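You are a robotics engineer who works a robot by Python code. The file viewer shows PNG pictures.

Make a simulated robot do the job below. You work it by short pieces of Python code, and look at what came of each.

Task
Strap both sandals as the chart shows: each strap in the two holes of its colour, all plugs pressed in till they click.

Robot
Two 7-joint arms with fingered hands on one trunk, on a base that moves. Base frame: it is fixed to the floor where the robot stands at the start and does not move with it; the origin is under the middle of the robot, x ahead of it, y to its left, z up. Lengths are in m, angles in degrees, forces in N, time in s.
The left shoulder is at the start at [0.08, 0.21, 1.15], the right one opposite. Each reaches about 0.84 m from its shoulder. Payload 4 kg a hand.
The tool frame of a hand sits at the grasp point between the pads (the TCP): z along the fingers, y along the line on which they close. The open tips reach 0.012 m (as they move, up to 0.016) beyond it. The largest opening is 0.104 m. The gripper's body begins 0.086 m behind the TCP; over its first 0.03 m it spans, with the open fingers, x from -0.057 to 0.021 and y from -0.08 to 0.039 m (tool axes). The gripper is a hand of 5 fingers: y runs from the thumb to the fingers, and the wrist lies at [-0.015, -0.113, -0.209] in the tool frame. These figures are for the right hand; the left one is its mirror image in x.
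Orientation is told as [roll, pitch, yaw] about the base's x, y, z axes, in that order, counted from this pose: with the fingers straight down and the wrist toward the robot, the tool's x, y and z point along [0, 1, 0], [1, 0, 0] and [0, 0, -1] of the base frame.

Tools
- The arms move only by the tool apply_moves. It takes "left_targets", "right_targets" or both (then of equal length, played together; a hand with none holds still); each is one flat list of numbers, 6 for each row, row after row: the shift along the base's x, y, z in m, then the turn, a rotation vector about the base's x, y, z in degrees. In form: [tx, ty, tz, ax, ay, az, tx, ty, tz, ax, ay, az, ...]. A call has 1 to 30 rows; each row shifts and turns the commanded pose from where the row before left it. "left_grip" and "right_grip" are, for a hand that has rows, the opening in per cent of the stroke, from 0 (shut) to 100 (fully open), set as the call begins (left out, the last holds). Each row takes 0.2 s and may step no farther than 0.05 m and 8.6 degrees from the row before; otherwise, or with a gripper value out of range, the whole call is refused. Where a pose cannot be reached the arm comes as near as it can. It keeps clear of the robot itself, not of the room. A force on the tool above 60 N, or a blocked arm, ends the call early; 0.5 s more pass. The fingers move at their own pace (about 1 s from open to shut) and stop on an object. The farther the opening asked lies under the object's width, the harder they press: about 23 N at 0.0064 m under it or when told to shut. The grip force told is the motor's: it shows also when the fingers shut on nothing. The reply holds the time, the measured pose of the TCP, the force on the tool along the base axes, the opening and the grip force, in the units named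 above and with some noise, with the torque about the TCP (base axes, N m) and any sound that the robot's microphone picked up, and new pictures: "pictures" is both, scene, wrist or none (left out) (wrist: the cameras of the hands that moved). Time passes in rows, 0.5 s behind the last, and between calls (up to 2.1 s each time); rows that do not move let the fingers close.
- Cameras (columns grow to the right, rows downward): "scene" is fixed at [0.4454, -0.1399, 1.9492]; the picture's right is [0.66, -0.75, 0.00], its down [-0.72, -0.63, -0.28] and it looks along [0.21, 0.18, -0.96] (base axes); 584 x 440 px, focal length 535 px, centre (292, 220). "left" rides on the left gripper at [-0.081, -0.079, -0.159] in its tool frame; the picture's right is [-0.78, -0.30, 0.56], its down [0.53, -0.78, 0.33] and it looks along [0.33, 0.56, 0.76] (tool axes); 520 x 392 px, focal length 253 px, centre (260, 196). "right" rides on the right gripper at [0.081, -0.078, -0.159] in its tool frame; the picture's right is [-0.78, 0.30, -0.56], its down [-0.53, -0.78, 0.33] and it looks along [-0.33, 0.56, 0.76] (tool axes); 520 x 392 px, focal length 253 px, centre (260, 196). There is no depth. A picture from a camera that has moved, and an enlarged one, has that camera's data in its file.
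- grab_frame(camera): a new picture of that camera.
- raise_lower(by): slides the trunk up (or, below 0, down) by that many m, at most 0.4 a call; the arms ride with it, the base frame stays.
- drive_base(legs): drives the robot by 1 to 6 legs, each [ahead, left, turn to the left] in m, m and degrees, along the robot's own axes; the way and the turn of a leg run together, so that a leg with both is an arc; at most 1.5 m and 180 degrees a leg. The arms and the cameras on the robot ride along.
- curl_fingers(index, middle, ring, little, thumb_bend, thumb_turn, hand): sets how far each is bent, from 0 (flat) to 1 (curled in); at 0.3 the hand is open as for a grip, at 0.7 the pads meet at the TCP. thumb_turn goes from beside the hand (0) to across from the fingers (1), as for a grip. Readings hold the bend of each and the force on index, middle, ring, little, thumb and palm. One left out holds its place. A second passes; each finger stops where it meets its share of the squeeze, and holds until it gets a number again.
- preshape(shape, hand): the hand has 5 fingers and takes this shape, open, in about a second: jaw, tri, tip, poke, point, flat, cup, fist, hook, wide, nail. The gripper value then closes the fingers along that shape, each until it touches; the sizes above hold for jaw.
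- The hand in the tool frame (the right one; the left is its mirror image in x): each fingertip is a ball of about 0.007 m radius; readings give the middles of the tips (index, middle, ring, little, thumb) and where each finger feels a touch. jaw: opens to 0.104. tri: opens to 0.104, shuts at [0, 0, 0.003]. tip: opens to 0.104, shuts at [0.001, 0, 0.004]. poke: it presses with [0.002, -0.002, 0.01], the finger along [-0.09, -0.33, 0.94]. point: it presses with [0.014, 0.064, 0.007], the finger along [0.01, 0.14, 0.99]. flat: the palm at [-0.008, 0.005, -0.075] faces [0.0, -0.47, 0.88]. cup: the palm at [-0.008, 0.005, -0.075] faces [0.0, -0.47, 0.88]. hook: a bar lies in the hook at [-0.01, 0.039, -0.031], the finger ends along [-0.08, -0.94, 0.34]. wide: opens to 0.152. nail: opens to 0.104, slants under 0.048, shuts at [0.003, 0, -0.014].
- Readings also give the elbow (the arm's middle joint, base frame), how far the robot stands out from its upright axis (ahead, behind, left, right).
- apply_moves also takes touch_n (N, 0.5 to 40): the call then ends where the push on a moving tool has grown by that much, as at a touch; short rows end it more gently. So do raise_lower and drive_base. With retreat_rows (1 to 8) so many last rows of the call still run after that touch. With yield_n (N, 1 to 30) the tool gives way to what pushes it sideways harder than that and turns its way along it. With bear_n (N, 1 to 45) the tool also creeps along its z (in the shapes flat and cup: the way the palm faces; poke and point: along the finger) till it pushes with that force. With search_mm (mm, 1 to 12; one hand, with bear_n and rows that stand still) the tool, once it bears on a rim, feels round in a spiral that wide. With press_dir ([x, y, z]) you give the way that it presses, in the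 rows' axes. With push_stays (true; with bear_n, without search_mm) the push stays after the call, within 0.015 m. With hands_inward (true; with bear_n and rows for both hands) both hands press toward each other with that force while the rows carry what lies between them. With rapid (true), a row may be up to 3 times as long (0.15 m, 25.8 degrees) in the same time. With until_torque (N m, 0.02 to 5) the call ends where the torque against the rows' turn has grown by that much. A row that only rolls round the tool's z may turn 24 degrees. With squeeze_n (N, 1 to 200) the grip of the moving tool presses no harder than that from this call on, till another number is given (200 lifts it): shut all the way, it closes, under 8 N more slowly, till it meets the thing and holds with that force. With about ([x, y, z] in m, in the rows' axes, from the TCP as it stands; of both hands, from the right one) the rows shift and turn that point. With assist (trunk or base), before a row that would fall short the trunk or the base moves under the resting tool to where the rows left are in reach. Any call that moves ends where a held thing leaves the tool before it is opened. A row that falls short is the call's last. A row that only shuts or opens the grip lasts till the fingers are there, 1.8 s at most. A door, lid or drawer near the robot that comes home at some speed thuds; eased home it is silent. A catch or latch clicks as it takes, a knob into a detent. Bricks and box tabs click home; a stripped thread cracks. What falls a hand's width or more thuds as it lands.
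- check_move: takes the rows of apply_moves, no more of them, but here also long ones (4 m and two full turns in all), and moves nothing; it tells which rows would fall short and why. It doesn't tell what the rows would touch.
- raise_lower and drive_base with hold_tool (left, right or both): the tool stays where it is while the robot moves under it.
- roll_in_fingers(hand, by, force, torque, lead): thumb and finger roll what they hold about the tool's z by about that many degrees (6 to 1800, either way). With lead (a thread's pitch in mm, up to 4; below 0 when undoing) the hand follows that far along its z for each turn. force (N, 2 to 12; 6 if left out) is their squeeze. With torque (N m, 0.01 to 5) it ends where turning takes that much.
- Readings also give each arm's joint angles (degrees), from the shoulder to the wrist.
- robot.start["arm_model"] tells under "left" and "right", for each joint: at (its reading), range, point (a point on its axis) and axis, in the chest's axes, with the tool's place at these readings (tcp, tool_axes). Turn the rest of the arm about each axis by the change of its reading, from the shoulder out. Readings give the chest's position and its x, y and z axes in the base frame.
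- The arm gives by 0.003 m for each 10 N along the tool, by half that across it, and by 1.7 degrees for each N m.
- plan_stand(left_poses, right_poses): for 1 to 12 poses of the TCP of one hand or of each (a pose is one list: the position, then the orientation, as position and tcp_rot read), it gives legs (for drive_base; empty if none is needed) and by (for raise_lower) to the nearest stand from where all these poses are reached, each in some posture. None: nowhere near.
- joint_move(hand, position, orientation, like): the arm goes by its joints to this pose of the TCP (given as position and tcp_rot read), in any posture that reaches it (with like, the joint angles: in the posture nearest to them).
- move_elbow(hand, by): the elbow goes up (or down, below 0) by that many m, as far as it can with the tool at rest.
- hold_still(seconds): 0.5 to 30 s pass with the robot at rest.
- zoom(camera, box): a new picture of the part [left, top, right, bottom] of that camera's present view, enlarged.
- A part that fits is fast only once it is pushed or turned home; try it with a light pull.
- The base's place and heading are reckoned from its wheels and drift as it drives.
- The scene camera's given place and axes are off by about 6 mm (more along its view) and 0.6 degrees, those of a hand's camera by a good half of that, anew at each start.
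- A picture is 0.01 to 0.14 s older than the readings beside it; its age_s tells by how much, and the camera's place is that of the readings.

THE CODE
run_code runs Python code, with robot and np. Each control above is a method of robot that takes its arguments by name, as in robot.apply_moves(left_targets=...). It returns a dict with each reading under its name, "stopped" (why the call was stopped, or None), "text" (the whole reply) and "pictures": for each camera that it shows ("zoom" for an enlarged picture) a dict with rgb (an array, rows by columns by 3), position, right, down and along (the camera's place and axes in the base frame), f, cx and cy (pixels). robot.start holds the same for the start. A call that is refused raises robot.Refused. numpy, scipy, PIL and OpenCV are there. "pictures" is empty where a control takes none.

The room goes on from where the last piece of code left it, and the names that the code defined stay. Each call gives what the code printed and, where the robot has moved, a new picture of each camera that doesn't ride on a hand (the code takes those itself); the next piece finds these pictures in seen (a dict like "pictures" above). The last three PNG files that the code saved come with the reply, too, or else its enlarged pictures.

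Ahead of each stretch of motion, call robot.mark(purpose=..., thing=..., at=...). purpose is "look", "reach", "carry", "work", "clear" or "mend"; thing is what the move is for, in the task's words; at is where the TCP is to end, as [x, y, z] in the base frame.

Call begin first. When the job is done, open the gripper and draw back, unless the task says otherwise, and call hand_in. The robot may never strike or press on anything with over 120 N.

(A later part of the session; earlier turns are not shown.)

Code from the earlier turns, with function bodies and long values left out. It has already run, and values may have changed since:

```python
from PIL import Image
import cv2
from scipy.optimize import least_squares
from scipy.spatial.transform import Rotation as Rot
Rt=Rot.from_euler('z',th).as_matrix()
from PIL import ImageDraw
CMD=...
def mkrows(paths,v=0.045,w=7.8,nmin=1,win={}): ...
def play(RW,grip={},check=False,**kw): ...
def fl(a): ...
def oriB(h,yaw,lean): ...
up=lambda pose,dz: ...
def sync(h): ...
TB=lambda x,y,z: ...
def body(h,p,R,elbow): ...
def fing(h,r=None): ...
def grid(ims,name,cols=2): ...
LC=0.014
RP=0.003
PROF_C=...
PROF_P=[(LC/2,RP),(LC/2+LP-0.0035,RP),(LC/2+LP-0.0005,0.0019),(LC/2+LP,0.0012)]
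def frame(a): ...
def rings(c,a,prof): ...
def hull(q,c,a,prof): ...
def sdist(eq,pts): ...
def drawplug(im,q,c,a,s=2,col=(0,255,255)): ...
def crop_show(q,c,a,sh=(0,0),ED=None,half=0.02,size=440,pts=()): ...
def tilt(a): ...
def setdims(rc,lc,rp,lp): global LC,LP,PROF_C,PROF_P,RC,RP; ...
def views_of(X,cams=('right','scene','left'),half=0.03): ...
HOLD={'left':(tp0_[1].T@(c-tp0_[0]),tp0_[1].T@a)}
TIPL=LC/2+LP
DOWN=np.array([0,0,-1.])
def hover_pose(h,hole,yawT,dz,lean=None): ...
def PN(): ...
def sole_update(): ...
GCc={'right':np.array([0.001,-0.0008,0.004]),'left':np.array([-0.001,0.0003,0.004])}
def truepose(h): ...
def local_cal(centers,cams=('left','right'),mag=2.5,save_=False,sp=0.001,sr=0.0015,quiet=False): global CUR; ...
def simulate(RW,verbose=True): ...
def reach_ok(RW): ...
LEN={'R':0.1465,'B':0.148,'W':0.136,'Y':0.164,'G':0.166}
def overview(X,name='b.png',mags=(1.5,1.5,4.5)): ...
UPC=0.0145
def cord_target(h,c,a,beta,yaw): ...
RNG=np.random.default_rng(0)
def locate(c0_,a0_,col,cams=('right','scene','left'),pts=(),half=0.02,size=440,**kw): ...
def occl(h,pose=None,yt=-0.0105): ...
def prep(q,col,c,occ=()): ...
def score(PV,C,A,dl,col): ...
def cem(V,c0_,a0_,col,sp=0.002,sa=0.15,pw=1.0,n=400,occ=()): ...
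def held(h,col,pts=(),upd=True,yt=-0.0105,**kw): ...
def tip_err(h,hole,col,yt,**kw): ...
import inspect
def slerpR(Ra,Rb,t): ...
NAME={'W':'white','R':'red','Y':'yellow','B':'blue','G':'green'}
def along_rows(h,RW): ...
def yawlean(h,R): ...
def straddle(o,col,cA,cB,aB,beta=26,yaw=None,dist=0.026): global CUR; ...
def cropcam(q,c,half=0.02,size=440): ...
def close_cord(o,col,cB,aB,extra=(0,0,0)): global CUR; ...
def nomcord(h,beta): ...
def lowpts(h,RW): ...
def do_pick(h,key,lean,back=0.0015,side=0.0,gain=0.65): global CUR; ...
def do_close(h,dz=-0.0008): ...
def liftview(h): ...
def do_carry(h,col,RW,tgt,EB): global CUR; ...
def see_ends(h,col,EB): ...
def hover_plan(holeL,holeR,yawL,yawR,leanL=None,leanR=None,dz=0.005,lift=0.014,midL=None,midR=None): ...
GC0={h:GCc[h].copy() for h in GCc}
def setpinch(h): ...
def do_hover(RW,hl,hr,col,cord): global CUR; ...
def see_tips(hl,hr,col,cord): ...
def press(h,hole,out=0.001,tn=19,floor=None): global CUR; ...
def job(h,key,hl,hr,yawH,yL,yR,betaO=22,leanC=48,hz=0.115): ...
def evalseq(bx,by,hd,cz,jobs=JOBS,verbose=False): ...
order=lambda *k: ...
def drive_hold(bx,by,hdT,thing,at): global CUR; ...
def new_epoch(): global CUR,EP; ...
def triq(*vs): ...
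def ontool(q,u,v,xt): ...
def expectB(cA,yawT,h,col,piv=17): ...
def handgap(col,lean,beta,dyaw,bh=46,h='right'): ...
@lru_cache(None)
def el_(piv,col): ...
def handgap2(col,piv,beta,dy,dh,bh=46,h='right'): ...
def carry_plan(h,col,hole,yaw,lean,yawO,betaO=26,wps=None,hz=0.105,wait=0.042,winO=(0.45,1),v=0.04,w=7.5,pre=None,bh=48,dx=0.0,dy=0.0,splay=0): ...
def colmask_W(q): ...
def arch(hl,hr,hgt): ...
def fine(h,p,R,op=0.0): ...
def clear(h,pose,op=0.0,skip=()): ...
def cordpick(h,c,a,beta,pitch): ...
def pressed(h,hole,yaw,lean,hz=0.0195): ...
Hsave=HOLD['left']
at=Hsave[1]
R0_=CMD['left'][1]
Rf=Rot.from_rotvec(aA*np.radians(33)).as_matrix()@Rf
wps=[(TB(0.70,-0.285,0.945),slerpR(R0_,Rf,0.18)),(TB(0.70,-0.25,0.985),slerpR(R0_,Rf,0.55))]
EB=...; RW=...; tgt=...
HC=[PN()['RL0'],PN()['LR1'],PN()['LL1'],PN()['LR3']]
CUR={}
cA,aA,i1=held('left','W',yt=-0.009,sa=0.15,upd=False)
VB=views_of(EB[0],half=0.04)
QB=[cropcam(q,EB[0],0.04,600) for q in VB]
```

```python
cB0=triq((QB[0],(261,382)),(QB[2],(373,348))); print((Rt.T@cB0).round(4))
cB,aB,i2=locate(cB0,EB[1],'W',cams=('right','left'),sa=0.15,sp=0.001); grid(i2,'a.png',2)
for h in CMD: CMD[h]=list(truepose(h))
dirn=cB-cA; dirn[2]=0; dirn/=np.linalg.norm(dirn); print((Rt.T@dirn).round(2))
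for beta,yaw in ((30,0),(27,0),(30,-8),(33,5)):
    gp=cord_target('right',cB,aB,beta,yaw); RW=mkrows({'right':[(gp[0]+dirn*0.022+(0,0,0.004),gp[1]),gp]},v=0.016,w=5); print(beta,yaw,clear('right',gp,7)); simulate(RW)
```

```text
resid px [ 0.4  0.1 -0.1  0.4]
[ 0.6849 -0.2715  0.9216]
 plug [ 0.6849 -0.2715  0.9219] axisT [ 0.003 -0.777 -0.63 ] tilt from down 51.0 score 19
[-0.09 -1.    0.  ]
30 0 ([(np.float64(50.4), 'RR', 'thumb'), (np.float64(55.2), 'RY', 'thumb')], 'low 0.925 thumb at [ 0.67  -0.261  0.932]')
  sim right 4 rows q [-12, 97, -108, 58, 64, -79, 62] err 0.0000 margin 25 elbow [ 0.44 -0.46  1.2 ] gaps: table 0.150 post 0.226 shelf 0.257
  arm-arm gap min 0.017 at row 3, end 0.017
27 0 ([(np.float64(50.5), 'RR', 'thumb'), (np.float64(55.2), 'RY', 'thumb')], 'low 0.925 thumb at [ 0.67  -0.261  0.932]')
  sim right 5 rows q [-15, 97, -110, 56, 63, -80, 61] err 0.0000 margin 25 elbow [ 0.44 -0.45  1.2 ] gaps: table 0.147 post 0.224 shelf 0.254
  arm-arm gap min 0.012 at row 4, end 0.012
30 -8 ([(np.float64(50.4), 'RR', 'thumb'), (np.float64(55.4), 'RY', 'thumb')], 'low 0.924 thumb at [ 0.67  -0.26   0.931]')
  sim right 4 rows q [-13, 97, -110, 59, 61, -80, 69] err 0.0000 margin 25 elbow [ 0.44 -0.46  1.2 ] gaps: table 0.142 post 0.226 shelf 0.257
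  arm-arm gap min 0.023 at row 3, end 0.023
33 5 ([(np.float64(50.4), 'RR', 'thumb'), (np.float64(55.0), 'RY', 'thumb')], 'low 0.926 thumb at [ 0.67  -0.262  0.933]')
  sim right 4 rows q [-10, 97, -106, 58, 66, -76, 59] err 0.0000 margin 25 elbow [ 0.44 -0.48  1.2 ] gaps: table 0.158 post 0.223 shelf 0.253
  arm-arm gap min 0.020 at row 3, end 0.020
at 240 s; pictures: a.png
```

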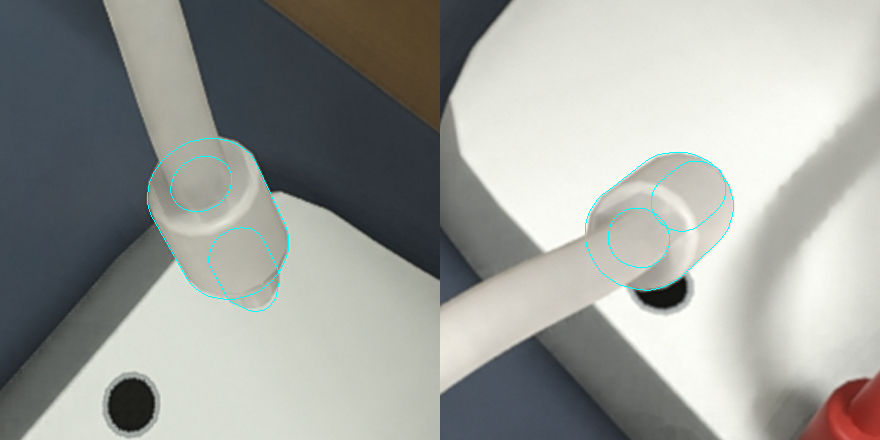

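```python
out=straddle('right','W',cA,cB,aB,beta=30,yaw=-6,dist=0.022)
if out: cB2,aB2,e=out
fing('left')
```

```text
sim right 4 rows q [-13, 97, -110, 59, 61, -80, 67] err 0.0000 margin 25 elbow [ 0.44 -0.46  1.2 ] gaps: table 0.144 post 0.226 shelf 0.257
  arm-arm gap min 0.021 at row 3, end 0.021
   yaw -6 yaw/lean [ -3. -21.  -3.]
t 241.7 stopped: None {}
  right T [ 0.6848 -0.2601  0.9341] err mm [-0.7 -0.3 -1.1] deg 0.5 F [ 0.5  0.4 -0.5] w 0.0158 gf 0.1 elbow [ 0.44 -0.46  1.2 ] q [-14, 98, -110, 59, 62, -80, 67]
  | right joints allow a turn about the tool's z of: [50.0, -100.0] | stops so far: 1
   corr left 10 holes [-0.  -0.9 -0.1] rms 0.87 | right 7 holes [-0.4 -0.5  0.3] rms 0.73
 plug [ 0.6848 -0.2697  0.9224] axisT [ 0.013 -0.745 -0.667] tilt from down 48.1 score -5
   cord - pinch T [-1.2  1.4  1.5] tool [ 0.7 -1.1 -1.9]
   idx [-1.3  5.3  5.1] thumb [-0.6 -9.6  4. ] forces [0.0, 0.1, 0.1, 0.0, 0.1, 0.0] []
at 242 s; pictures: scene, a.png
```

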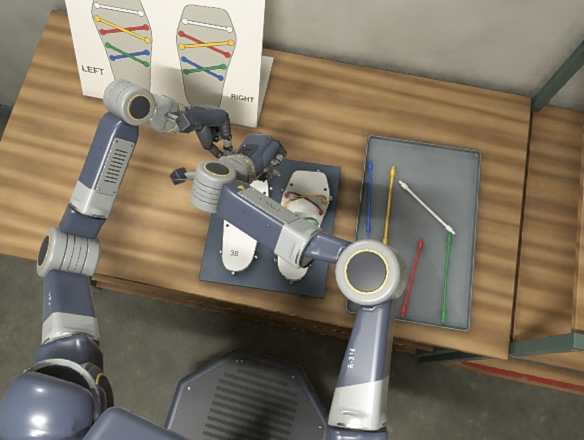

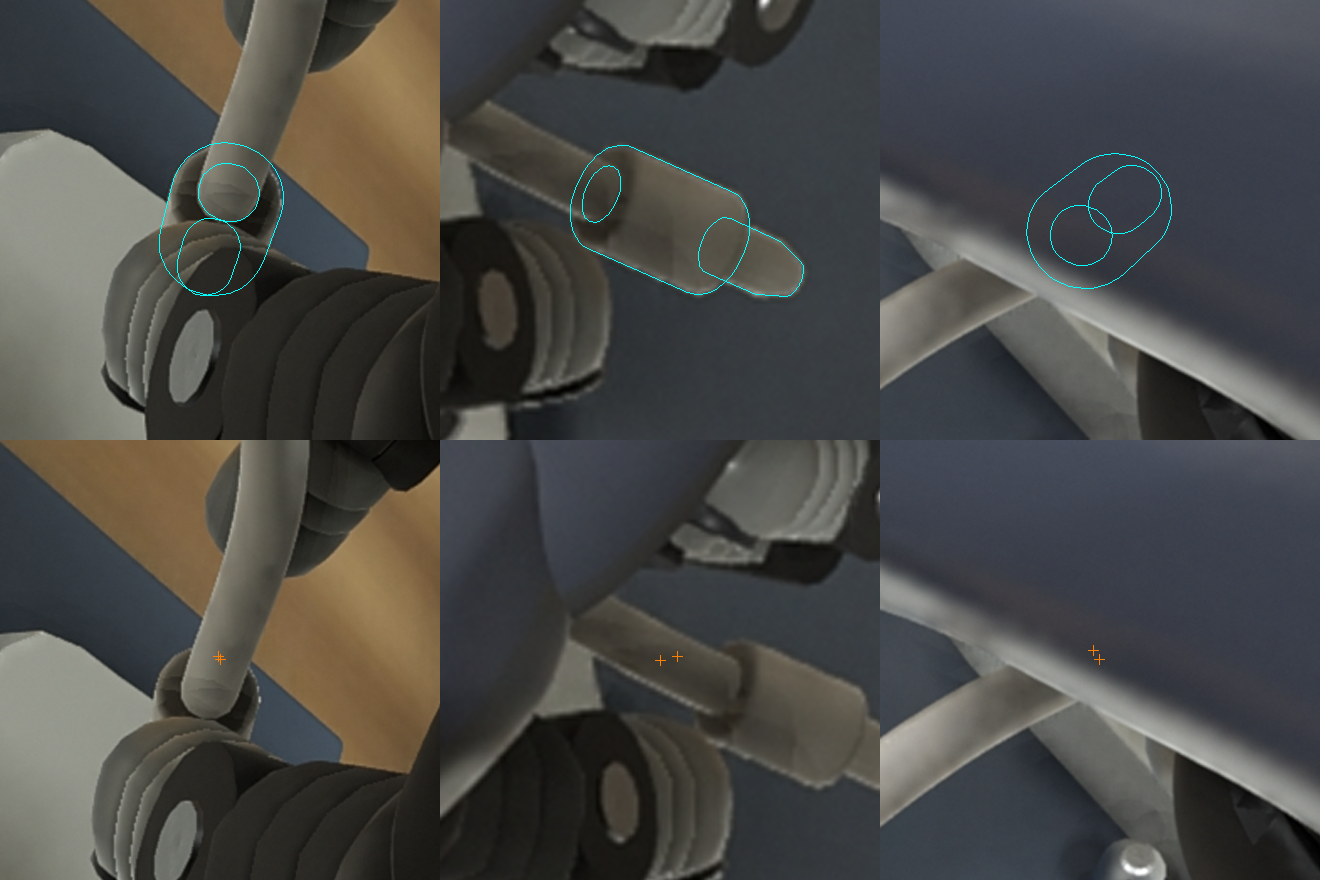

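```python
cB,aB,i2=close_cord('right','W',cB2,aB2)
setpinch('right'); grid(i2,'a.png',3)
nomcord('right',31); nomcord('left',39)
sole_update()
RW,g,ok=hover_plan('LL0','LR0',-5,0,dz=0.007,lift=0.018); print(g,ok)
print([clear('right',p_)[0][0][0] for p_ in along_rows('right',RW)])
```

```text
t 242.3 stopped: None {}
  right T [ 0.6853 -0.2579  0.9367] err mm [1.  0.4 0. ] deg 0.4 F [-0.8  0.6  0.6] w 0.0158 gf 0.0 elbow [ 0.44 -0.46  1.2 ] q [-14, 98, -110, 59, 62, -80, 67]
  | right joints allow a turn about the tool's z of: [50.0, -100.0] | stops so far: 1
t 243.8 stopped: None {}
  right T [ 0.6853 -0.2579  0.9368] err mm [1.  0.5 0.1] deg 0.4 F [0.3 0.1 0.6] w 0.0004 gf 6.0 elbow [ 0.44 -0.46  1.2 ] q [-14, 98, -110, 59, 62, -80, 67]
  | right joints allow a turn about the tool's z of: [50.0, -100.0] | stops so far: 1
   idx [1.  7.  4.6] thumb [ 0.1 -8.6  4.5] forces [0.1, 0.0, 0.0, 0.0, 0.0, 0.0] []
 plug [ 0.6859 -0.2705  0.9229] axisT [ 0.057 -0.755 -0.653] tilt from down 49.2 score -5
   in tool [-6.7 -0.2 16.7] [-0.463  0.05   0.885] beta 28
   pinch y right -0.7
   soles {'L': [-0.0, 0.6, np.float64(0.32), 3], 'R': [-0.6, -0.6, np.float64(-0.11), 2]}
   L [-5. 39. -0.] R [ 0. 31. -0.]
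   left plug tips [[0.693, -0.165, 0.917], [0.692, -0.166, 0.908], [0.69, -0.167, 0.899], [0.689, -0.168, 0.89], [0.688, -0.168, 0.881], [0.688, -0.169, 0.864]]
   right plug tips [[0.686, -0.282, 0.911], [0.686, -0.275, 0.903], [0.687, -0.267, 0.894], [0.687, -0.259, 0.887], [0.688, -0.25, 0.881], [0.688, -0.244, 0.867]]
  sim left 12 rows q [43, 39, -45, 86, 54, -68, 23] err 0.0000 margin 27 elbow [0.33 0.06 0.91] gaps: table 0.042 post 0.665 shelf 0.622
  sim right 12 rows q [18, 81, -98, 75, 63, -37, 74] err 0.0000 margin 26 elbow [ 0.41 -0.61  1.11] gaps: table 0.079 post 0.104 shelf 0.131
  arm-arm gap min 0.012 at row 4, end 0.041
0.012358885938081234 True
[np.float64(54.0), np.float64(53.7), np.float64(53.5), np.float64(53.4), np.float64(53.3), np.float64(53.4), np.float64(53.6), np.float64(53.1), np.float64(46.9), np.float64(40.7), np.float64(32.1), np.float64(26.0)]
at 244 s; pictures: scene, a.png
```

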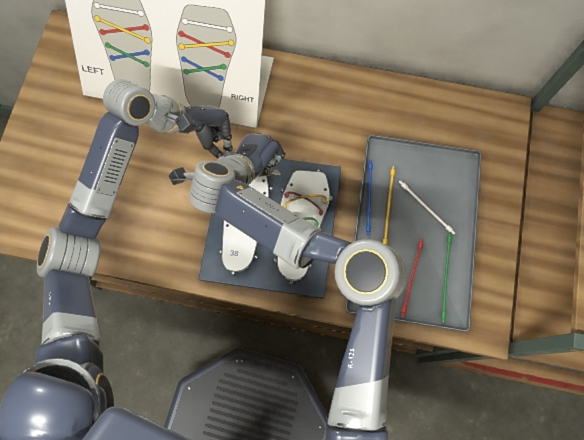

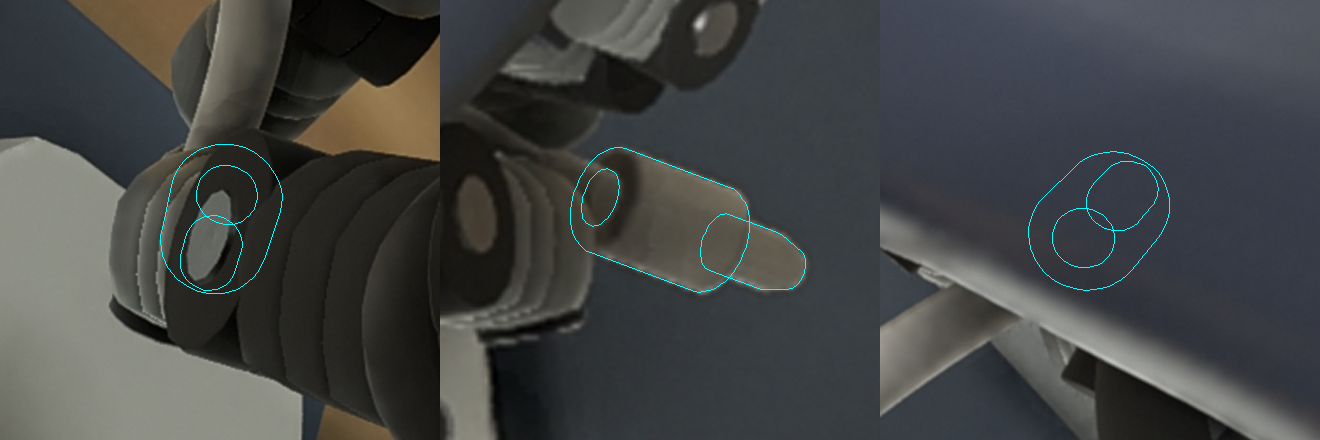

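```python
hl=hover_pose('left','LL0',-8,0.007); p0,R0_=CMD['left']
midL=(p0*0.5+(hl[0]+(0,0,0.018))*0.5,slerpR(R0_,hl[1],0.15))
RW,g,ok=hover_plan('LL0','LR0',-8,0,dz=0.007,lift=0.018,midL=midL); print(g,ok)
def do_hover(RW,hl,hr,col,cord):
    global CUR
    robot.mark(purpose='carry',thing=NAME[col]+' strap',at=fl(along_rows('left',RW)[-1][0]))
    play(RW); CUR={}; fing('left'); fing('right'); sole_update(); local_cal(HC); return see_tips(hl,hr,col,cord)
def see_tips(hl,hr,col,cord):
    cL,aL,dL,i1=tip_err('left',hl,col,-0.009+GCc['left'][1] if cord in('left','both') else -0.0105)
    cR,aR,dR_,i2=tip_err('right',hr,col,-0.009+GCc['right'][1] if cord in('right','both') else -0.0105)
    grid(i1+i2,'a.png',3); overview((cL+cR)/2); return (aL,dL),(aR,dR_)
if g>0.015 and ok:
    HC=[PN()['LL1'],PN()['LR1'],PN()['LR3'],PN()['LL3']]
    TL,TR=do_hover(RW,'LL0','LR0','W','both')
```

```text
L [-8. 39. -0.] R [ 0. 31. -0.]
   left plug tips [[0.693, -0.164, 0.914], [0.689, -0.164, 0.896], [0.688, -0.166, 0.891], [0.688, -0.167, 0.885], [0.688, -0.168, 0.879], [0.688, -0.169, 0.864]]
   right plug tips [[0.686, -0.282, 0.911], [0.686, -0.275, 0.903], [0.687, -0.267, 0.894], [0.687, -0.259, 0.887], [0.688, -0.25, 0.881], [0.688, -0.244, 0.867]]
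  sim left 12 rows q [42, 40, -44, 84, 58, -69, 19] err 0.0000 margin 27 elbow [0.34 0.06 0.91] gaps: table 0.041 post 0.665 shelf 0.623
  sim right 12 rows q [18, 81, -98, 75, 63, -37, 74] err 0.0000 margin 26 elbow [ 0.41 -0.61  1.11] gaps: table 0.079 post 0.104 shelf 0.131
  arm-arm gap min 0.008 at row 3, end 0.041
0.007921966963823465 True
at 244 s; pictures: scene
```

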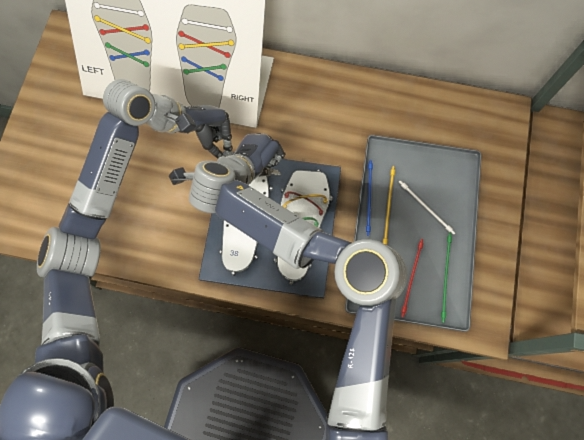

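```python
def handgaps(RW):
    out=[]
    for a,b in zip(along_rows('left',RW),along_rows('right',RW)):
        A=body('left',*a,a[0]+(0,0,1))[:9]; B=body('right',*b,b[0]+(0,0,1))[:9]
        out.append(min(np.linalg.norm(x-y)-rx-ry for x,rx in A for y,ry in B))
    return np.array(out)
def hover_best(holeL,holeR,yawL,yawR,leanL=None,leanR=None,dz=0.006,lift=0.018,good=0.022):
    for h in CMD: CMD[h]=list(truepose(h))
    H={'left':hover_pose('left',holeL,yawL,dz,leanL),'right':hover_pose('right',holeR,yawR,dz,leanR)}; best=None
    for fl_,fr_ in ((0.5,0.5),(0.35,0.5),(0.5,0.35),(0.65,0.5),(0.5,0.65),(0.35,0.65),(0.65,0.35)):
        for wl,wr in ((0,0),(0.15,0),(0.3,0),(0,0.15),(0,0.3)):
            P_={h:[(CMD[h][0]*(1-f)+up(H[h],lift)[0]*f,slerpR(CMD[h][1],H[h][1],0.5)),up(H[h],lift),H[h]] for h,f in (('left',fl_),('right',fr_))}
            RW=mkrows(P_,v=0.022,w=5.5,win={'left':(wl,1),'right':(wr,1)}); g=handgaps(RW).min()
            tips=[np.array([p+R@(HOLD[h][0]+TIPL*HOLD[h][1]) for p,R in along_rows(h,RW)]) for h in ('left','right')]
            sc=min(g,good)-0.0004*len(RW['left'])
            if best is None or sc>best[0]+1e-5: best=(sc,g,RW,(fl_,fr_,wl,wr))
    RW=best[2]; print('   timing',best[3],'gap %.3f'%best[1],'L',np.round(yawlean('left',H['left'][1])),'R',np.round(yawlean('right',H['right'][1])))
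    for h in RW: print('  ',h,'plug tips',[(Rt.T@(p+R@(HOLD[h][0]+TIPL*HOLD[h][1]))).round(3).tolist() for p,R in along_rows(h,RW)][::2],'arch gap',min(clear(h,p_)[0][0] for p_ in along_rows(h,RW)))
    return RW,simulate(RW),reach_ok(RW)
RW,g,ok=hover_best('LL0','LR0',-8,0,dz=0.007); print(g,ok)
if g>0.015 and ok:
    HC=[PN()['LL1'],PN()['LR1'],PN()['LR3'],PN()['LL3']]
    TL,TR=do_hover(RW,'LL0','LR0','W','both')
```

```text
timing (0.5, 0.5, 0.3, 0) gap 0.023 L [-8. 39. -0.] R [ 0. 31. -0.]
   left plug tips [[0.693, -0.164, 0.918], [0.693, -0.164, 0.918], [0.693, -0.165, 0.914], [0.69, -0.166, 0.9], [0.689, -0.168, 0.886], [0.688, -0.169, 0.866]] arch gap (np.float64(125.1), 'RR', 'index')
   right plug tips [[0.686, -0.282, 0.911], [0.686, -0.275, 0.903], [0.687, -0.267, 0.894], [0.687, -0.259, 0.887], [0.688, -0.25, 0.881], [0.688, -0.244, 0.867]] arch gap (np.float64(26.0), 'RY', 'thumb')
  sim left 12 rows q [42, 40, -44, 84, 58, -69, 19] err 0.0000 margin 27 elbow [0.34 0.06 0.91] gaps: table 0.042 post 0.665 shelf 0.622
  sim right 12 rows q [18, 81, -98, 75, 63, -37, 74] err 0.0000 margin 26 elbow [ 0.41 -0.61  1.11] gaps: table 0.079 post 0.104 shelf 0.131
  arm-arm gap min 0.023 at row 0, end 0.041
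0.023047625705653663 True
t 246.6 stopped: None {}
  left T [ 0.6897 -0.1677  0.8931] err mm [ 0.7 -2.1  0.5] deg 0.2 F [-0.1  0.3  0. ] w 0.0001 gf 5.6 elbow [0.33 0.06 0.91] q [42, 39, -43, 85, 57, -70, 19]
  right T [ 0.6894 -0.2485  0.8935] err mm [ 0.5 -1.6  0.5] deg 0.5 F [0.4 0.1 0.4] w 0.0004 gf 5.1 elbow [ 0.41 -0.62  1.11] q [17, 82, -97, 76, 62, -37, 76]
  | left joints allow a turn about the tool's z of: [100.0, -140.0] | right joints allow a turn about the tool's z of: [100.0, -20.0] | stops so far: 1
   idx [-1.3  5.3  5.1] thumb [-0.6 -9.6  4. ] forces [0.0, 0.0, 0.0, 0.0, 0.0, 0.0] []
   idx [1.  7.  4.6] thumb [ 0.1 -8.6  4.5] forces [0.0, 0.0, 0.0, 0.0, 0.0, 0.0] []
   soles {'L': [-0.1, 0.5, np.float64(0.36), 8], 'R': [-0.6, -0.6, np.float64(-0.11), 0]}
   corr left 8 holes [-0.4  0.9  0.3] rms 0.31 | right 6 holes [0.4 0.4 1.4] rms 0.43
 plug [ 0.6877 -0.169   0.8749] axisT [ 0.061  0.05  -0.997] tilt from down 4.5 score 5
   in tool [ 8.7 -2.  15.4] [0.672 0.052 0.739] beta 42
   tip - hole LL0 [1.2 0.5 6.3]
 plug [ 0.69   -0.2416  0.8735] axisT [ 0.05   0.052 -0.997] tilt from down 4.1 score 5
   in tool [-6.3  0.2 20.3] [-0.473  0.048  0.88 ] beta 28
   tip - hole LR0 [2.7 3.2 4.9]
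at 247 s; pictures: scene, a.png, b.png
```

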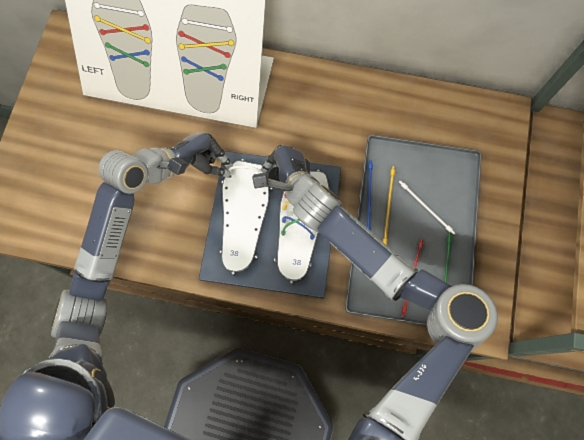

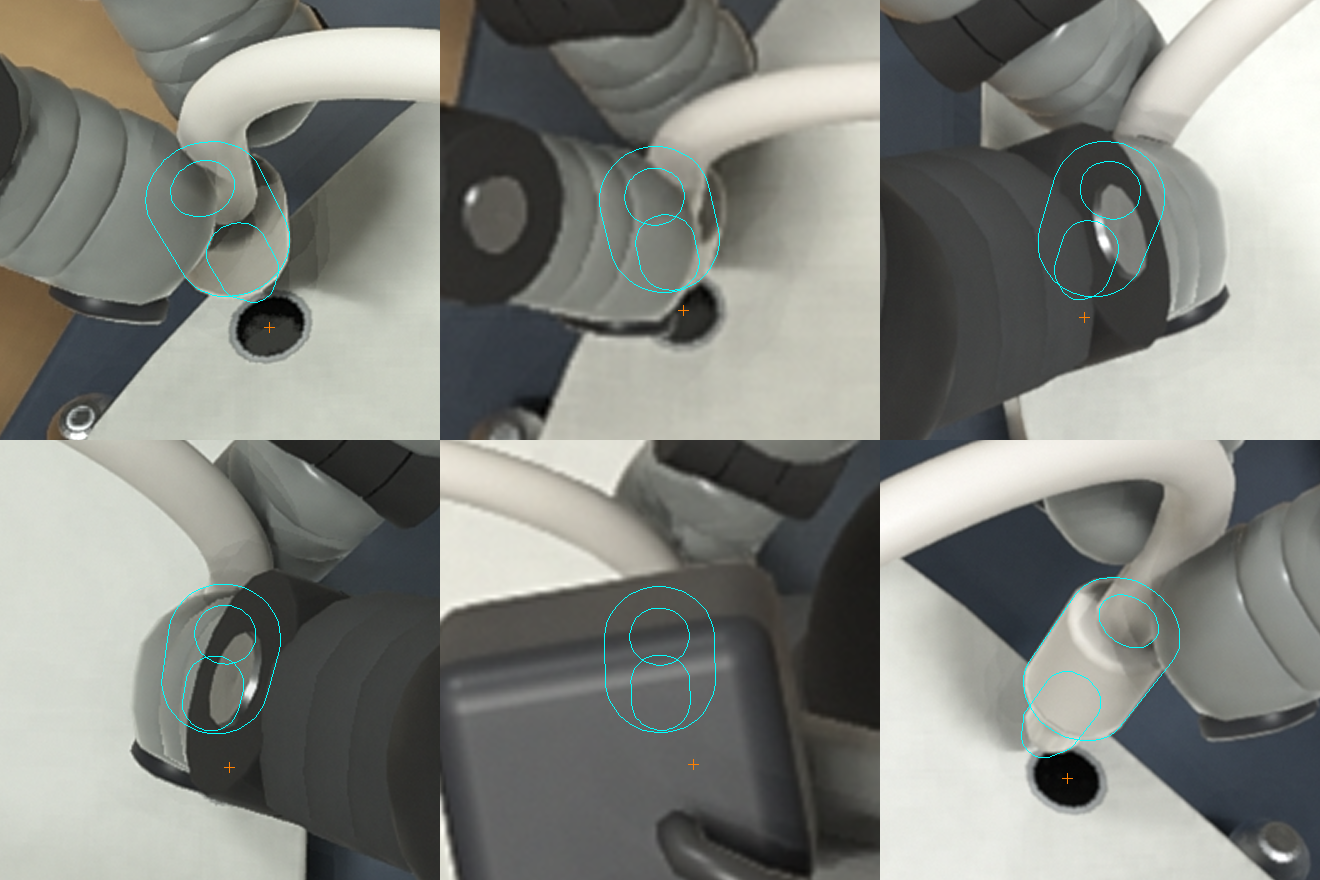

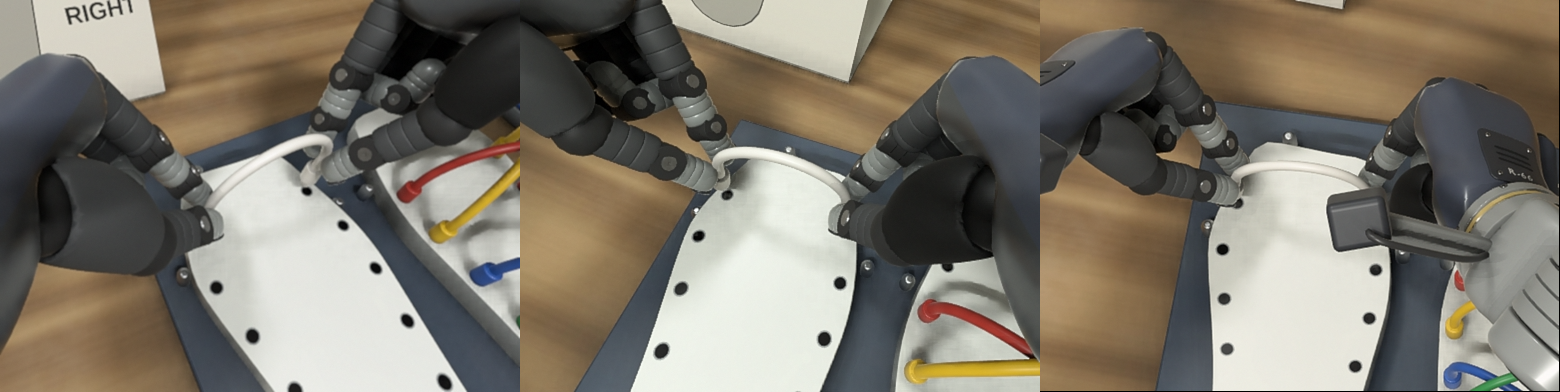

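```python
def cem_cord(h,col,s0=UPC,a0=None,cams=('right','scene','left'),ss=0.0015,sl=0.0007,sa=0.25,n=500,drop=()):
    tp,tR=truepose(h); pin=tp+tR@GCc[h]; a0=tR@HOLD[h][1] if a0 is None else a0/np.linalg.norm(a0); c0_=pin+s0*a0
    V=[q for q in views_of(c0_,cams)]; occ=occl(h,(tp,tR),-0.009+GCc[h][1])
    PV=[p for p in (prep(q,col,c0_,occ) for q in V if q['cam'] not in drop) if p]; u,v=frame(a0); sig=np.array([ss,sl,sl,sa,sa]); mu=np.zeros(5); L=np.diag(sig)
    def mk(x):
        A=a0+x[:,3:4]*u+x[:,4:5]*v; A/=np.linalg.norm(A,axis=1)[:,None]; return pin+(s0+x[:,:1])*A+x[:,1:2]*u+x[:,2:3]*v,A
    ev=lambda x,dl:score(PV,*mk(x),dl,col)-1.2*((x/sig)**2).sum(1)
    for it,dl in enumerate((1.2,1.2,0.8,0.8,0.8,0.5,0.5,0.5,0.3,0.3,0.3,0.3)):
        x=mu+RNG.standard_normal((n*(4 if it==0 else 1),5))@L.T; x[0]=mu; s=ev(x,dl); el=x[np.argsort(-s)[:n//10]]
        cov=(el-mu).T@(el-mu)/len(el); mu=el.mean(0); L=np.linalg.cholesky(cov+np.diag((sig*0.02)**2))
    c,a=[x[0] for x in mk(mu[None])]; at=tR.T@a
    print('  ',h,(Rt.T@c).round(4),tilt(a),'s %.1f lat %.1f %.1f'%(1000*(s0+mu[0]),1000*mu[1],1000*mu[2]),'beta %.0f'%np.degrees(np.arctan2(abs(at[0]),at[2])),'score %.0f'%ev(mu[None],0.3)[0])
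    return c,a,V
N=PN()
cL,aL,V1=cem_cord('left','W',a0=TB(0.05,0.25,-0.95)); dL=cL+TIPL*aL-N['LL0']; print((Rt.T@dL*1000).round(1))
cR,aR,V2=cem_cord('right','W',drop=('scene',)); dR_=cR+TIPL*aR-N['LR0']; print((Rt.T@dR_*1000).round(1))
grid([crop_show(q,cL,aL,pts=[N['LL0']],size=520,half=0.018) for q in V1]+[crop_show(q,cR,aR,pts=[N['LR0']],size=520,half=0.018) for q in V2],'a.png',3)
```

```text
left [ 0.687  -0.1684  0.8748] axisT [-0.097  0.066 -0.993] tilt from down 6.7 s 15.1 lat -0.1 0.1 beta 42 score -1
[-2.1  1.3  6.3]
   right [ 0.6892 -0.2405  0.8755] axisT [ 0.022  0.211 -0.977] tilt from down 12.2 s 16.1 lat -0.1 0.2 beta 19 score 1
[1.4 6.9 7.3]
at 247 s; pictures: a.png
```

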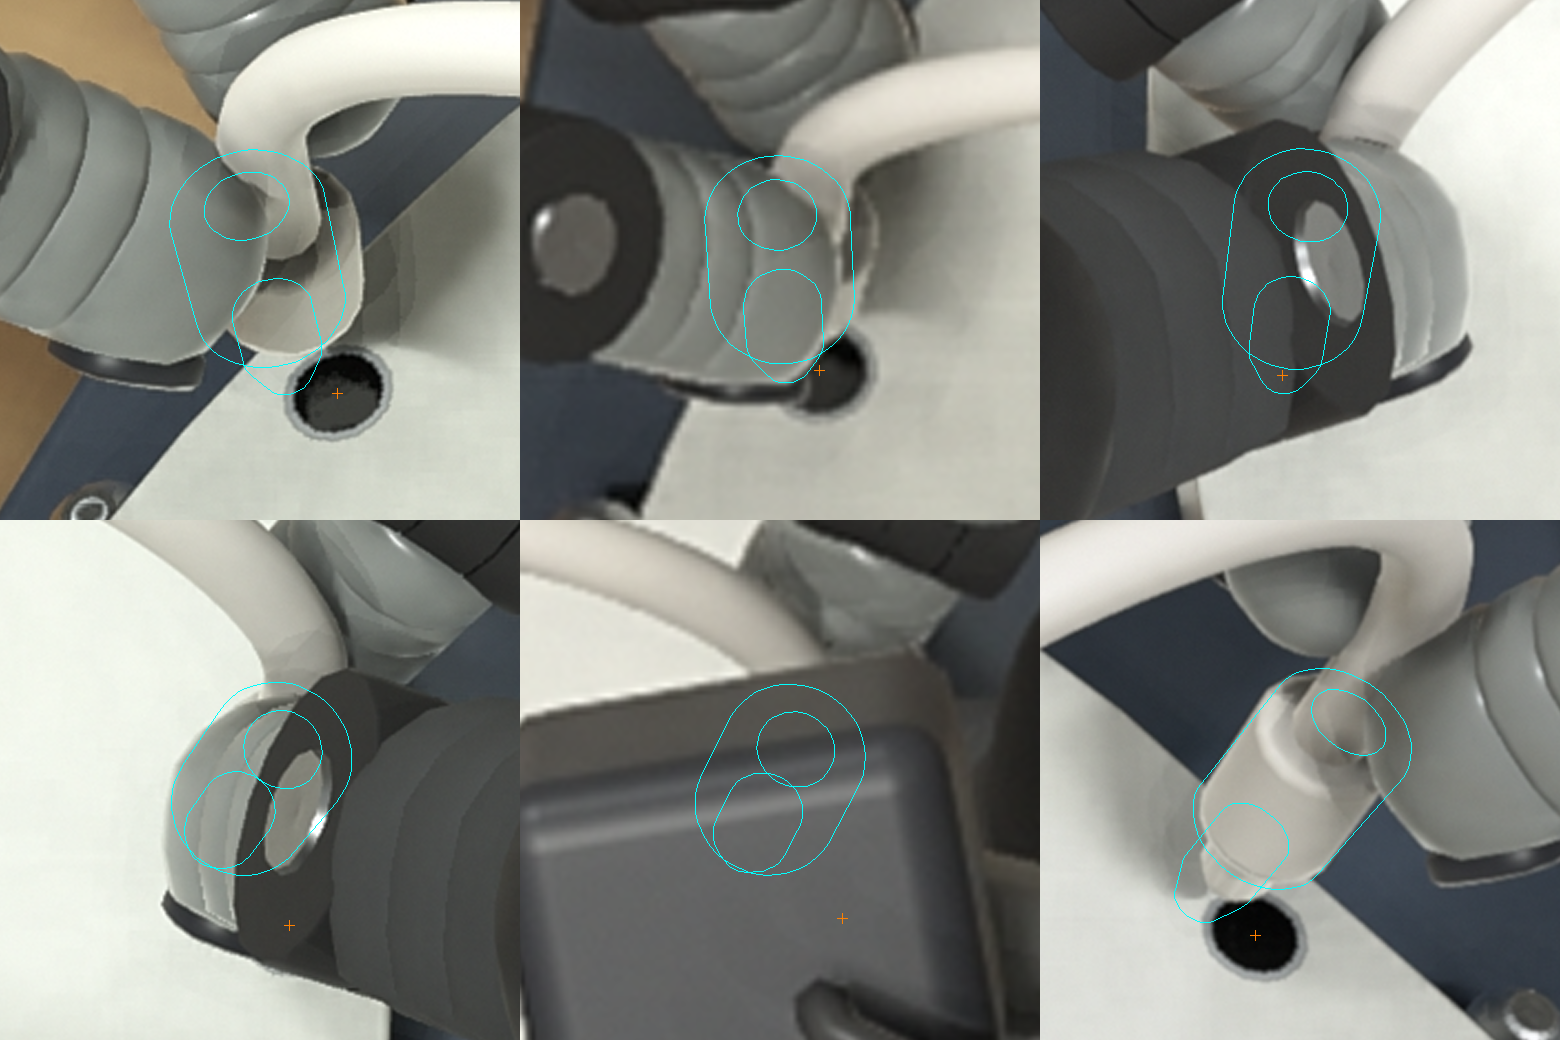

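```python
def enh(im):
    a=np.asarray(im).astype(np.float32); b=cv2.GaussianBlur(a,(0,0),12); return Image.fromarray(np.clip(a+(a-b)*1.3,0,255).astype(np.uint8))
def ruled(q,c,half=0.014,size=760,pts=()):
    im=enh(crop_show(q,c,None,half=half,size=size)); d=ImageDraw.Draw(im); q2=cropcam(q,c,half,size)
    for t in range(0,size,100):
        for u in range(0,size,100): d.ellipse([t-1,u-1,t+1,u+1],fill=(255,0,0))
        d.text((t+2,2),str(t),fill=(255,0,0)); d.text((2,t+2),str(t),fill=(255,0,0))
    return im,q2
iA,qA=ruled(V1[0],cL); iB,qB=ruled(V1[1],cL); iC,qC=ruled(V2[2],cR)
grid([iA,iB],'a.png',2); iC.save('b.png')
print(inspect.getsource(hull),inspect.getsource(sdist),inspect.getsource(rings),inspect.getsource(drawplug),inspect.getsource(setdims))
```

```text
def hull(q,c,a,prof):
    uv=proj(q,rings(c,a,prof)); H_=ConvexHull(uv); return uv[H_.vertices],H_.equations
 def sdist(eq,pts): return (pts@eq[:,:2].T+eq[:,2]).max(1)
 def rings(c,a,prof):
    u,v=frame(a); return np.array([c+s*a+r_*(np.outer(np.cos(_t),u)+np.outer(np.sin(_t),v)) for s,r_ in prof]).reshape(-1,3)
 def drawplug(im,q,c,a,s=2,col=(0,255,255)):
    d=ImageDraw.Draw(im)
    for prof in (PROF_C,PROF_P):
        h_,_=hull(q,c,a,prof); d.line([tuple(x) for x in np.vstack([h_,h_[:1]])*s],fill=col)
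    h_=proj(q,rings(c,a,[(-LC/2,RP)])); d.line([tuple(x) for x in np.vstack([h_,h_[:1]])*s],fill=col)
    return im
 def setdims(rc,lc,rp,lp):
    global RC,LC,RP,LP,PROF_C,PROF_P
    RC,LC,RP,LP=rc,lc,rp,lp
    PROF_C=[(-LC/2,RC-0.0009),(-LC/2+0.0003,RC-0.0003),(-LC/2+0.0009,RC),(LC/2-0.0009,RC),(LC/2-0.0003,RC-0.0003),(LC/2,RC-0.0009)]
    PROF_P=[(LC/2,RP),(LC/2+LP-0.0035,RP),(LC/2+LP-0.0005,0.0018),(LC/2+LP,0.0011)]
at 247 s; pictures: a.png, b.png
```

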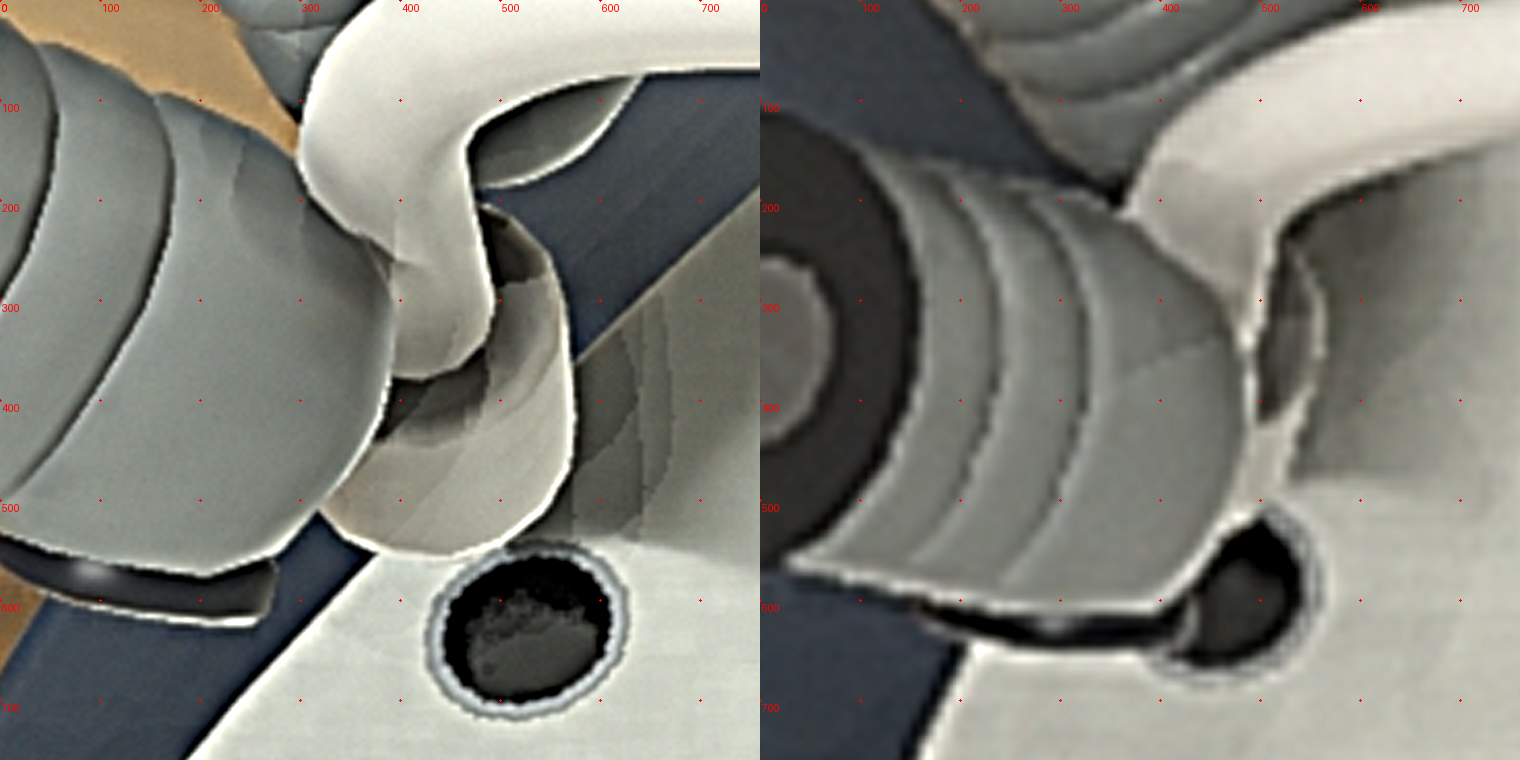

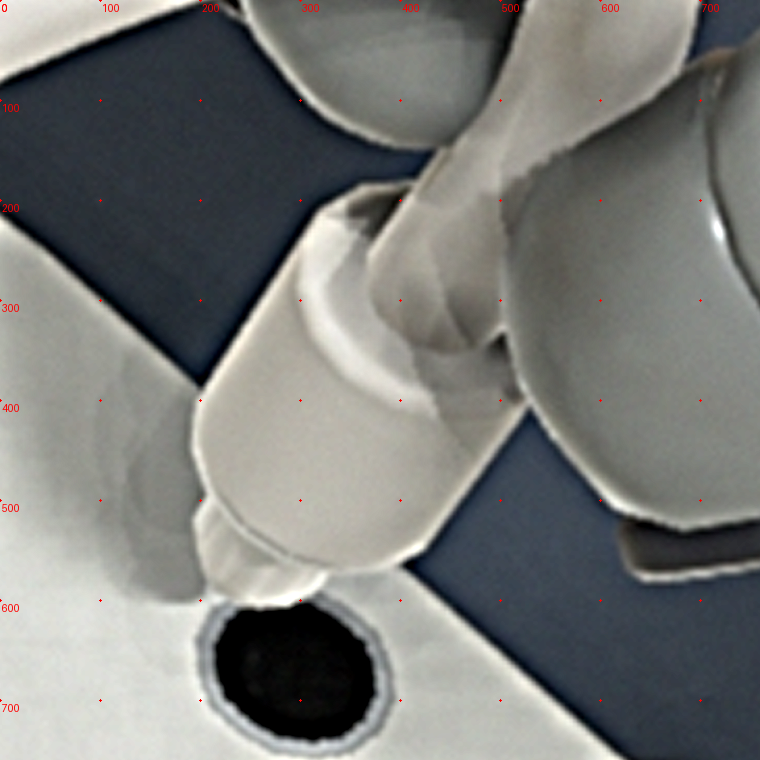

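```python
def manfit(h,c0_,a0,marks,s0=0.0149,sl=0.0015,ss=0.002):
    tp,tR=truepose(h); pin=tp+tR@GCc[h]; u,v=frame(a0)
    def mk(x): a=a0+x[3]*u+x[4]*v; return c0_+x[:3],a/np.linalg.norm(a)
    def f(x):
        c,a=mk(x); r=[]
        for q,m in marks:
            k=((c-q['position'])@q['along'])/q['f']/0.0002
            if 'collar' in m: r+=list(sdist(hull(q,c,a,PROF_C)[1],np.array(m['collar'],float))*k)
            if 'pin' in m: r+=list(sdist(hull(q,c,a,PROF_P)[1],np.array(m['pin'],float))*k)
            if 'cord' in m: r+=list(sdist(hull(q,c,a,[(-LC/2,RP)])[1],np.array(m['cord'],float))*k)
        e=pin-c; s=-(e@a); lat=e+s*a
        return np.r_[r,(s-s0)/ss,lat/sl]
    s=least_squares(f,np.zeros(5),x_scale=[1e-3]*3+[0.05]*2,diff_step=None); c,a=mk(s.x); J=s.jac; C=np.linalg.inv(J.T@J)
    G_=np.array([((lambda y:y[0]+TIPL*y[1])(mk(s.x+d*1e-5))-(c+TIPL*a))/1e-5 for d in np.eye(5)]).T; G_=Rt.T@G_
    at=tR.T@a; print('  ',h,(Rt.T@c).round(4),tilt(a),'beta %.0f'%np.degrees(np.arctan2(abs(at[0]),at[2])),'res',s.fun.round(1),'tip sd mm',(np.sqrt(np.diag(G_@C@G_.T))*1000).round(1))
    return c,a
cL2,aL2=manfit('left',cL,TB(0.1,0.2,-0.97),[(qA,dict(collar=[(490,204),(520,222),(553,265),(568,330),(574,420),(568,470),(545,512),(505,540),(455,555),(385,550),(330,520)],cord=[(494,310),(482,345),(450,370),(410,378)])),(qB,dict(collar=[(538,245),(560,290),(566,325),(553,385),(530,470)]))])
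cR2,aR2=manfit('right',cR,DOWN,[(qC,dict(collar=[(400,181),(360,185),(322,208),(265,295),(200,395),(193,440),(208,490),(250,537),(305,565),(370,568),(420,553),(470,485),(520,415)],pin=[(194,520),(203,580),(235,602),(285,605),(320,588)],cord=[(369,270),(378,305),(410,338),(450,352),(495,335)]))])
dL=cL2+TIPL*aL2-N['LL0']; dR_=cR2+TIPL*aR2-N['LR0']; print((Rt.T@dL*1000).round(1),(Rt.T@dR_*1000).round(1))
grid([crop_show(q,cL2,aL2,pts=[N['LL0']],size=520,half=0.018) for q in V1]+[crop_show(q,cR2,aR2,pts=[N['LR0']],size=520,half=0.018) for q in V2],'a.png',3)
```

```text
left [ 0.6882 -0.1694  0.8736] axisT [ 0.048  0.197 -0.979] tilt from down 11.7 beta 51 res [-0.2 -0.  -0.   0.3 -0.7 -0.2  0.4 -0.  -0.4 -0.5  0.1  0.   0.3  0.2
 -0.1 -0.1 -0.2  0.  -0.   0.5  0.5 -0.5  2.2  0.5] tip sd mm [0.3 0.3 0.5]
   right [ 0.6902 -0.2417  0.8735] axisT [ 0.052  0.011 -0.999] tilt from down 3.1 beta 31 res [-0.7 -0.   0.  -0.2  0.1  0.2  0.2 -0.2 -0.3 -0.5  0.5 -0.2 -0.6  0.9
 -0.  -1.   0.8  0.7 -0.4 -0.2  0.1  0.4 -0.5  1.5  0.6 -1.1 -0. ] tip sd mm [0.4 0.7 1.2]
[1.5 2.5 5.3] [2.9 2.4 4.9]
at 247 s; pictures: a.png
```

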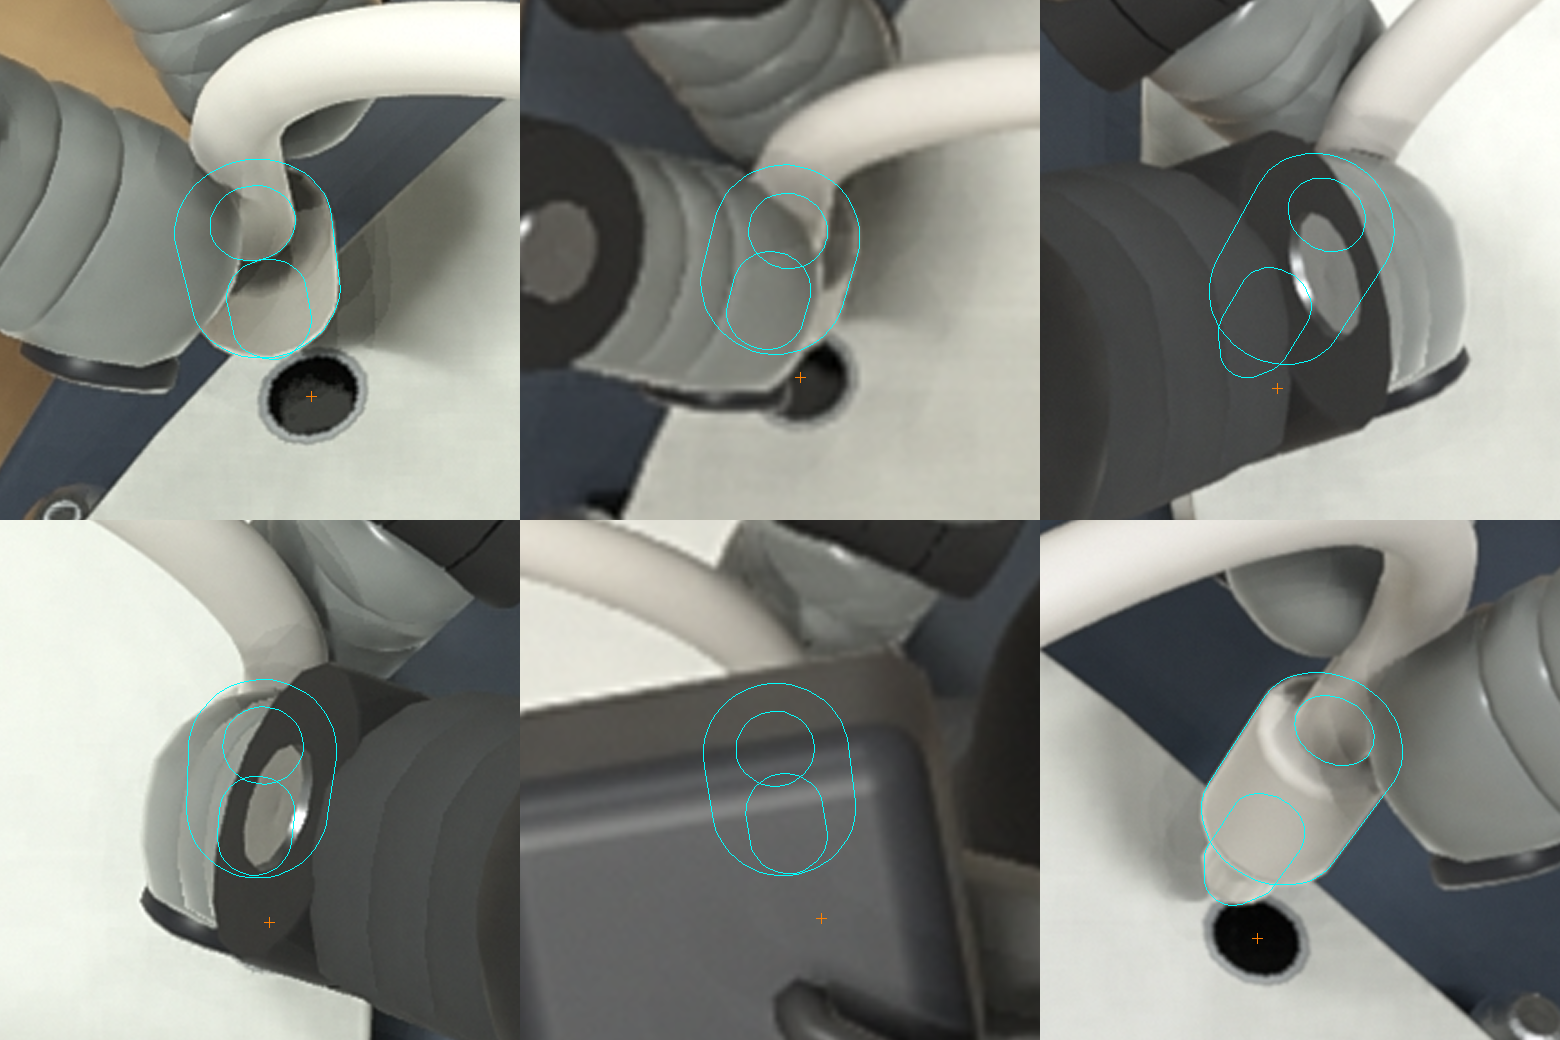

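```python
def sethold(h,c,a):
    tp,tR=truepose(h); HOLD[h]=(tR.T@(c-tp),tR.T@a)
sethold('left',cL2,aL2); sethold('right',cR2,aR2)
def centre(h,hole,dz,rot=0.0):
    tp,tR=truepose(h); c_,a_=HOLD[h]; a=tR@a_; ax=np.cross(a,DOWN); R=Rot.from_rotvec(ax*rot).as_matrix()@tR
    p=PN()[hole]+(0,0,dz)-R@(c_+TIPL*a_); d=p-tp; rv=np.degrees(ax*rot)
    return np.array([np.r_[d*0.55,rv*0.55],np.r_[d*0.45,rv*0.45]])
robot.mark(purpose='work',thing='put the white plugs into their holes',at=fl(N['LL0']+(0,0,0.03)))
r=play({'left':centre('left','LL0',0.0028,0.7),'right':centre('right','LR0',0.0028)}); CUR={}; local_cal(HC); fing('left')
def quick(h,hole,col,cams,**kw):
    tp,tR=truepose(h); c0_=tp+tR@HOLD[h][0]; a0=tR@HOLD[h][1]; V=views_of(c0_); Hh=PN()[hole]
    c,a,s=cem([q for q in V if q['cam'] in cams],c0_,a0,col,occ=occl(h,(tp,tR),-0.009+GCc[h][1]),**kw)
    print('  ',h,'predicted tip',(Rt.T@(c0_+TIPL*a0-Hh)*1000).round(1),'fit tip',(Rt.T@(c+TIPL*a-Hh)*1000).round(1),tilt(a),round(s))
    return c,a,V,[crop_show(q,c0_,a0,pts=[Hh],size=480,half=0.018) for q in V]
cL,aL,V1,i1=quick('left','LL0','W',('right','scene'),sp=0.0007,sa=0.05); cR,aR,V2,i2=quick('right','LR0','W',('left',),sp=0.0007,sa=0.05)
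grid(i1+i2,'a.png',3)
```

```text
t 247.5 stopped: None {}
  left T [ 0.6887 -0.1644  0.8891] err mm [-0.  -1.1 -0.6] deg 0.7 F [ 0.1 -0.1 -0.7] w 0.0001 gf 6.1 elbow [0.32 0.05 0.91] q [44, 37, -41, 82, 64, -68, 15]
  right T [ 0.6868 -0.2509  0.8928] err mm [ 0.7 -1.6  1.8] deg 0.4 F [-1.5  0.3  0.8] w 0.0004 gf 5.7 elbow [ 0.4  -0.62  1.12] q [18, 81, -98, 77, 60, -37, 76]
  | left joints allow a turn about the tool's z of: [90.0, -140.0] | right joints allow a turn about the tool's z of: [100.0, -20.0] | stops so far: 1
   corr left 8 holes [-0.6  0.3  0. ] rms 0.32 | right 7 holes [-0.6  0.7  1.4] rms 0.43
   idx [-1.3  5.3  5.1] thumb [-0.6 -9.6  4. ] forces [0.0, 0.0, 0.0, 0.1, 0.0, 0.0] []
   left predicted tip [0.3 0.7 2.6] fit tip [0.1 0.9 2.9] axisT [ 0.03   0.085 -0.996] tilt from down 5.2 15
   right predicted tip [-0.7 -0.   3.4] fit tip [-0.9 -0.3  3.5] axisT [ 0.051  0.005 -0.999] tilt from down 2.9 19
at 247 s; pictures: scene, a.png
```

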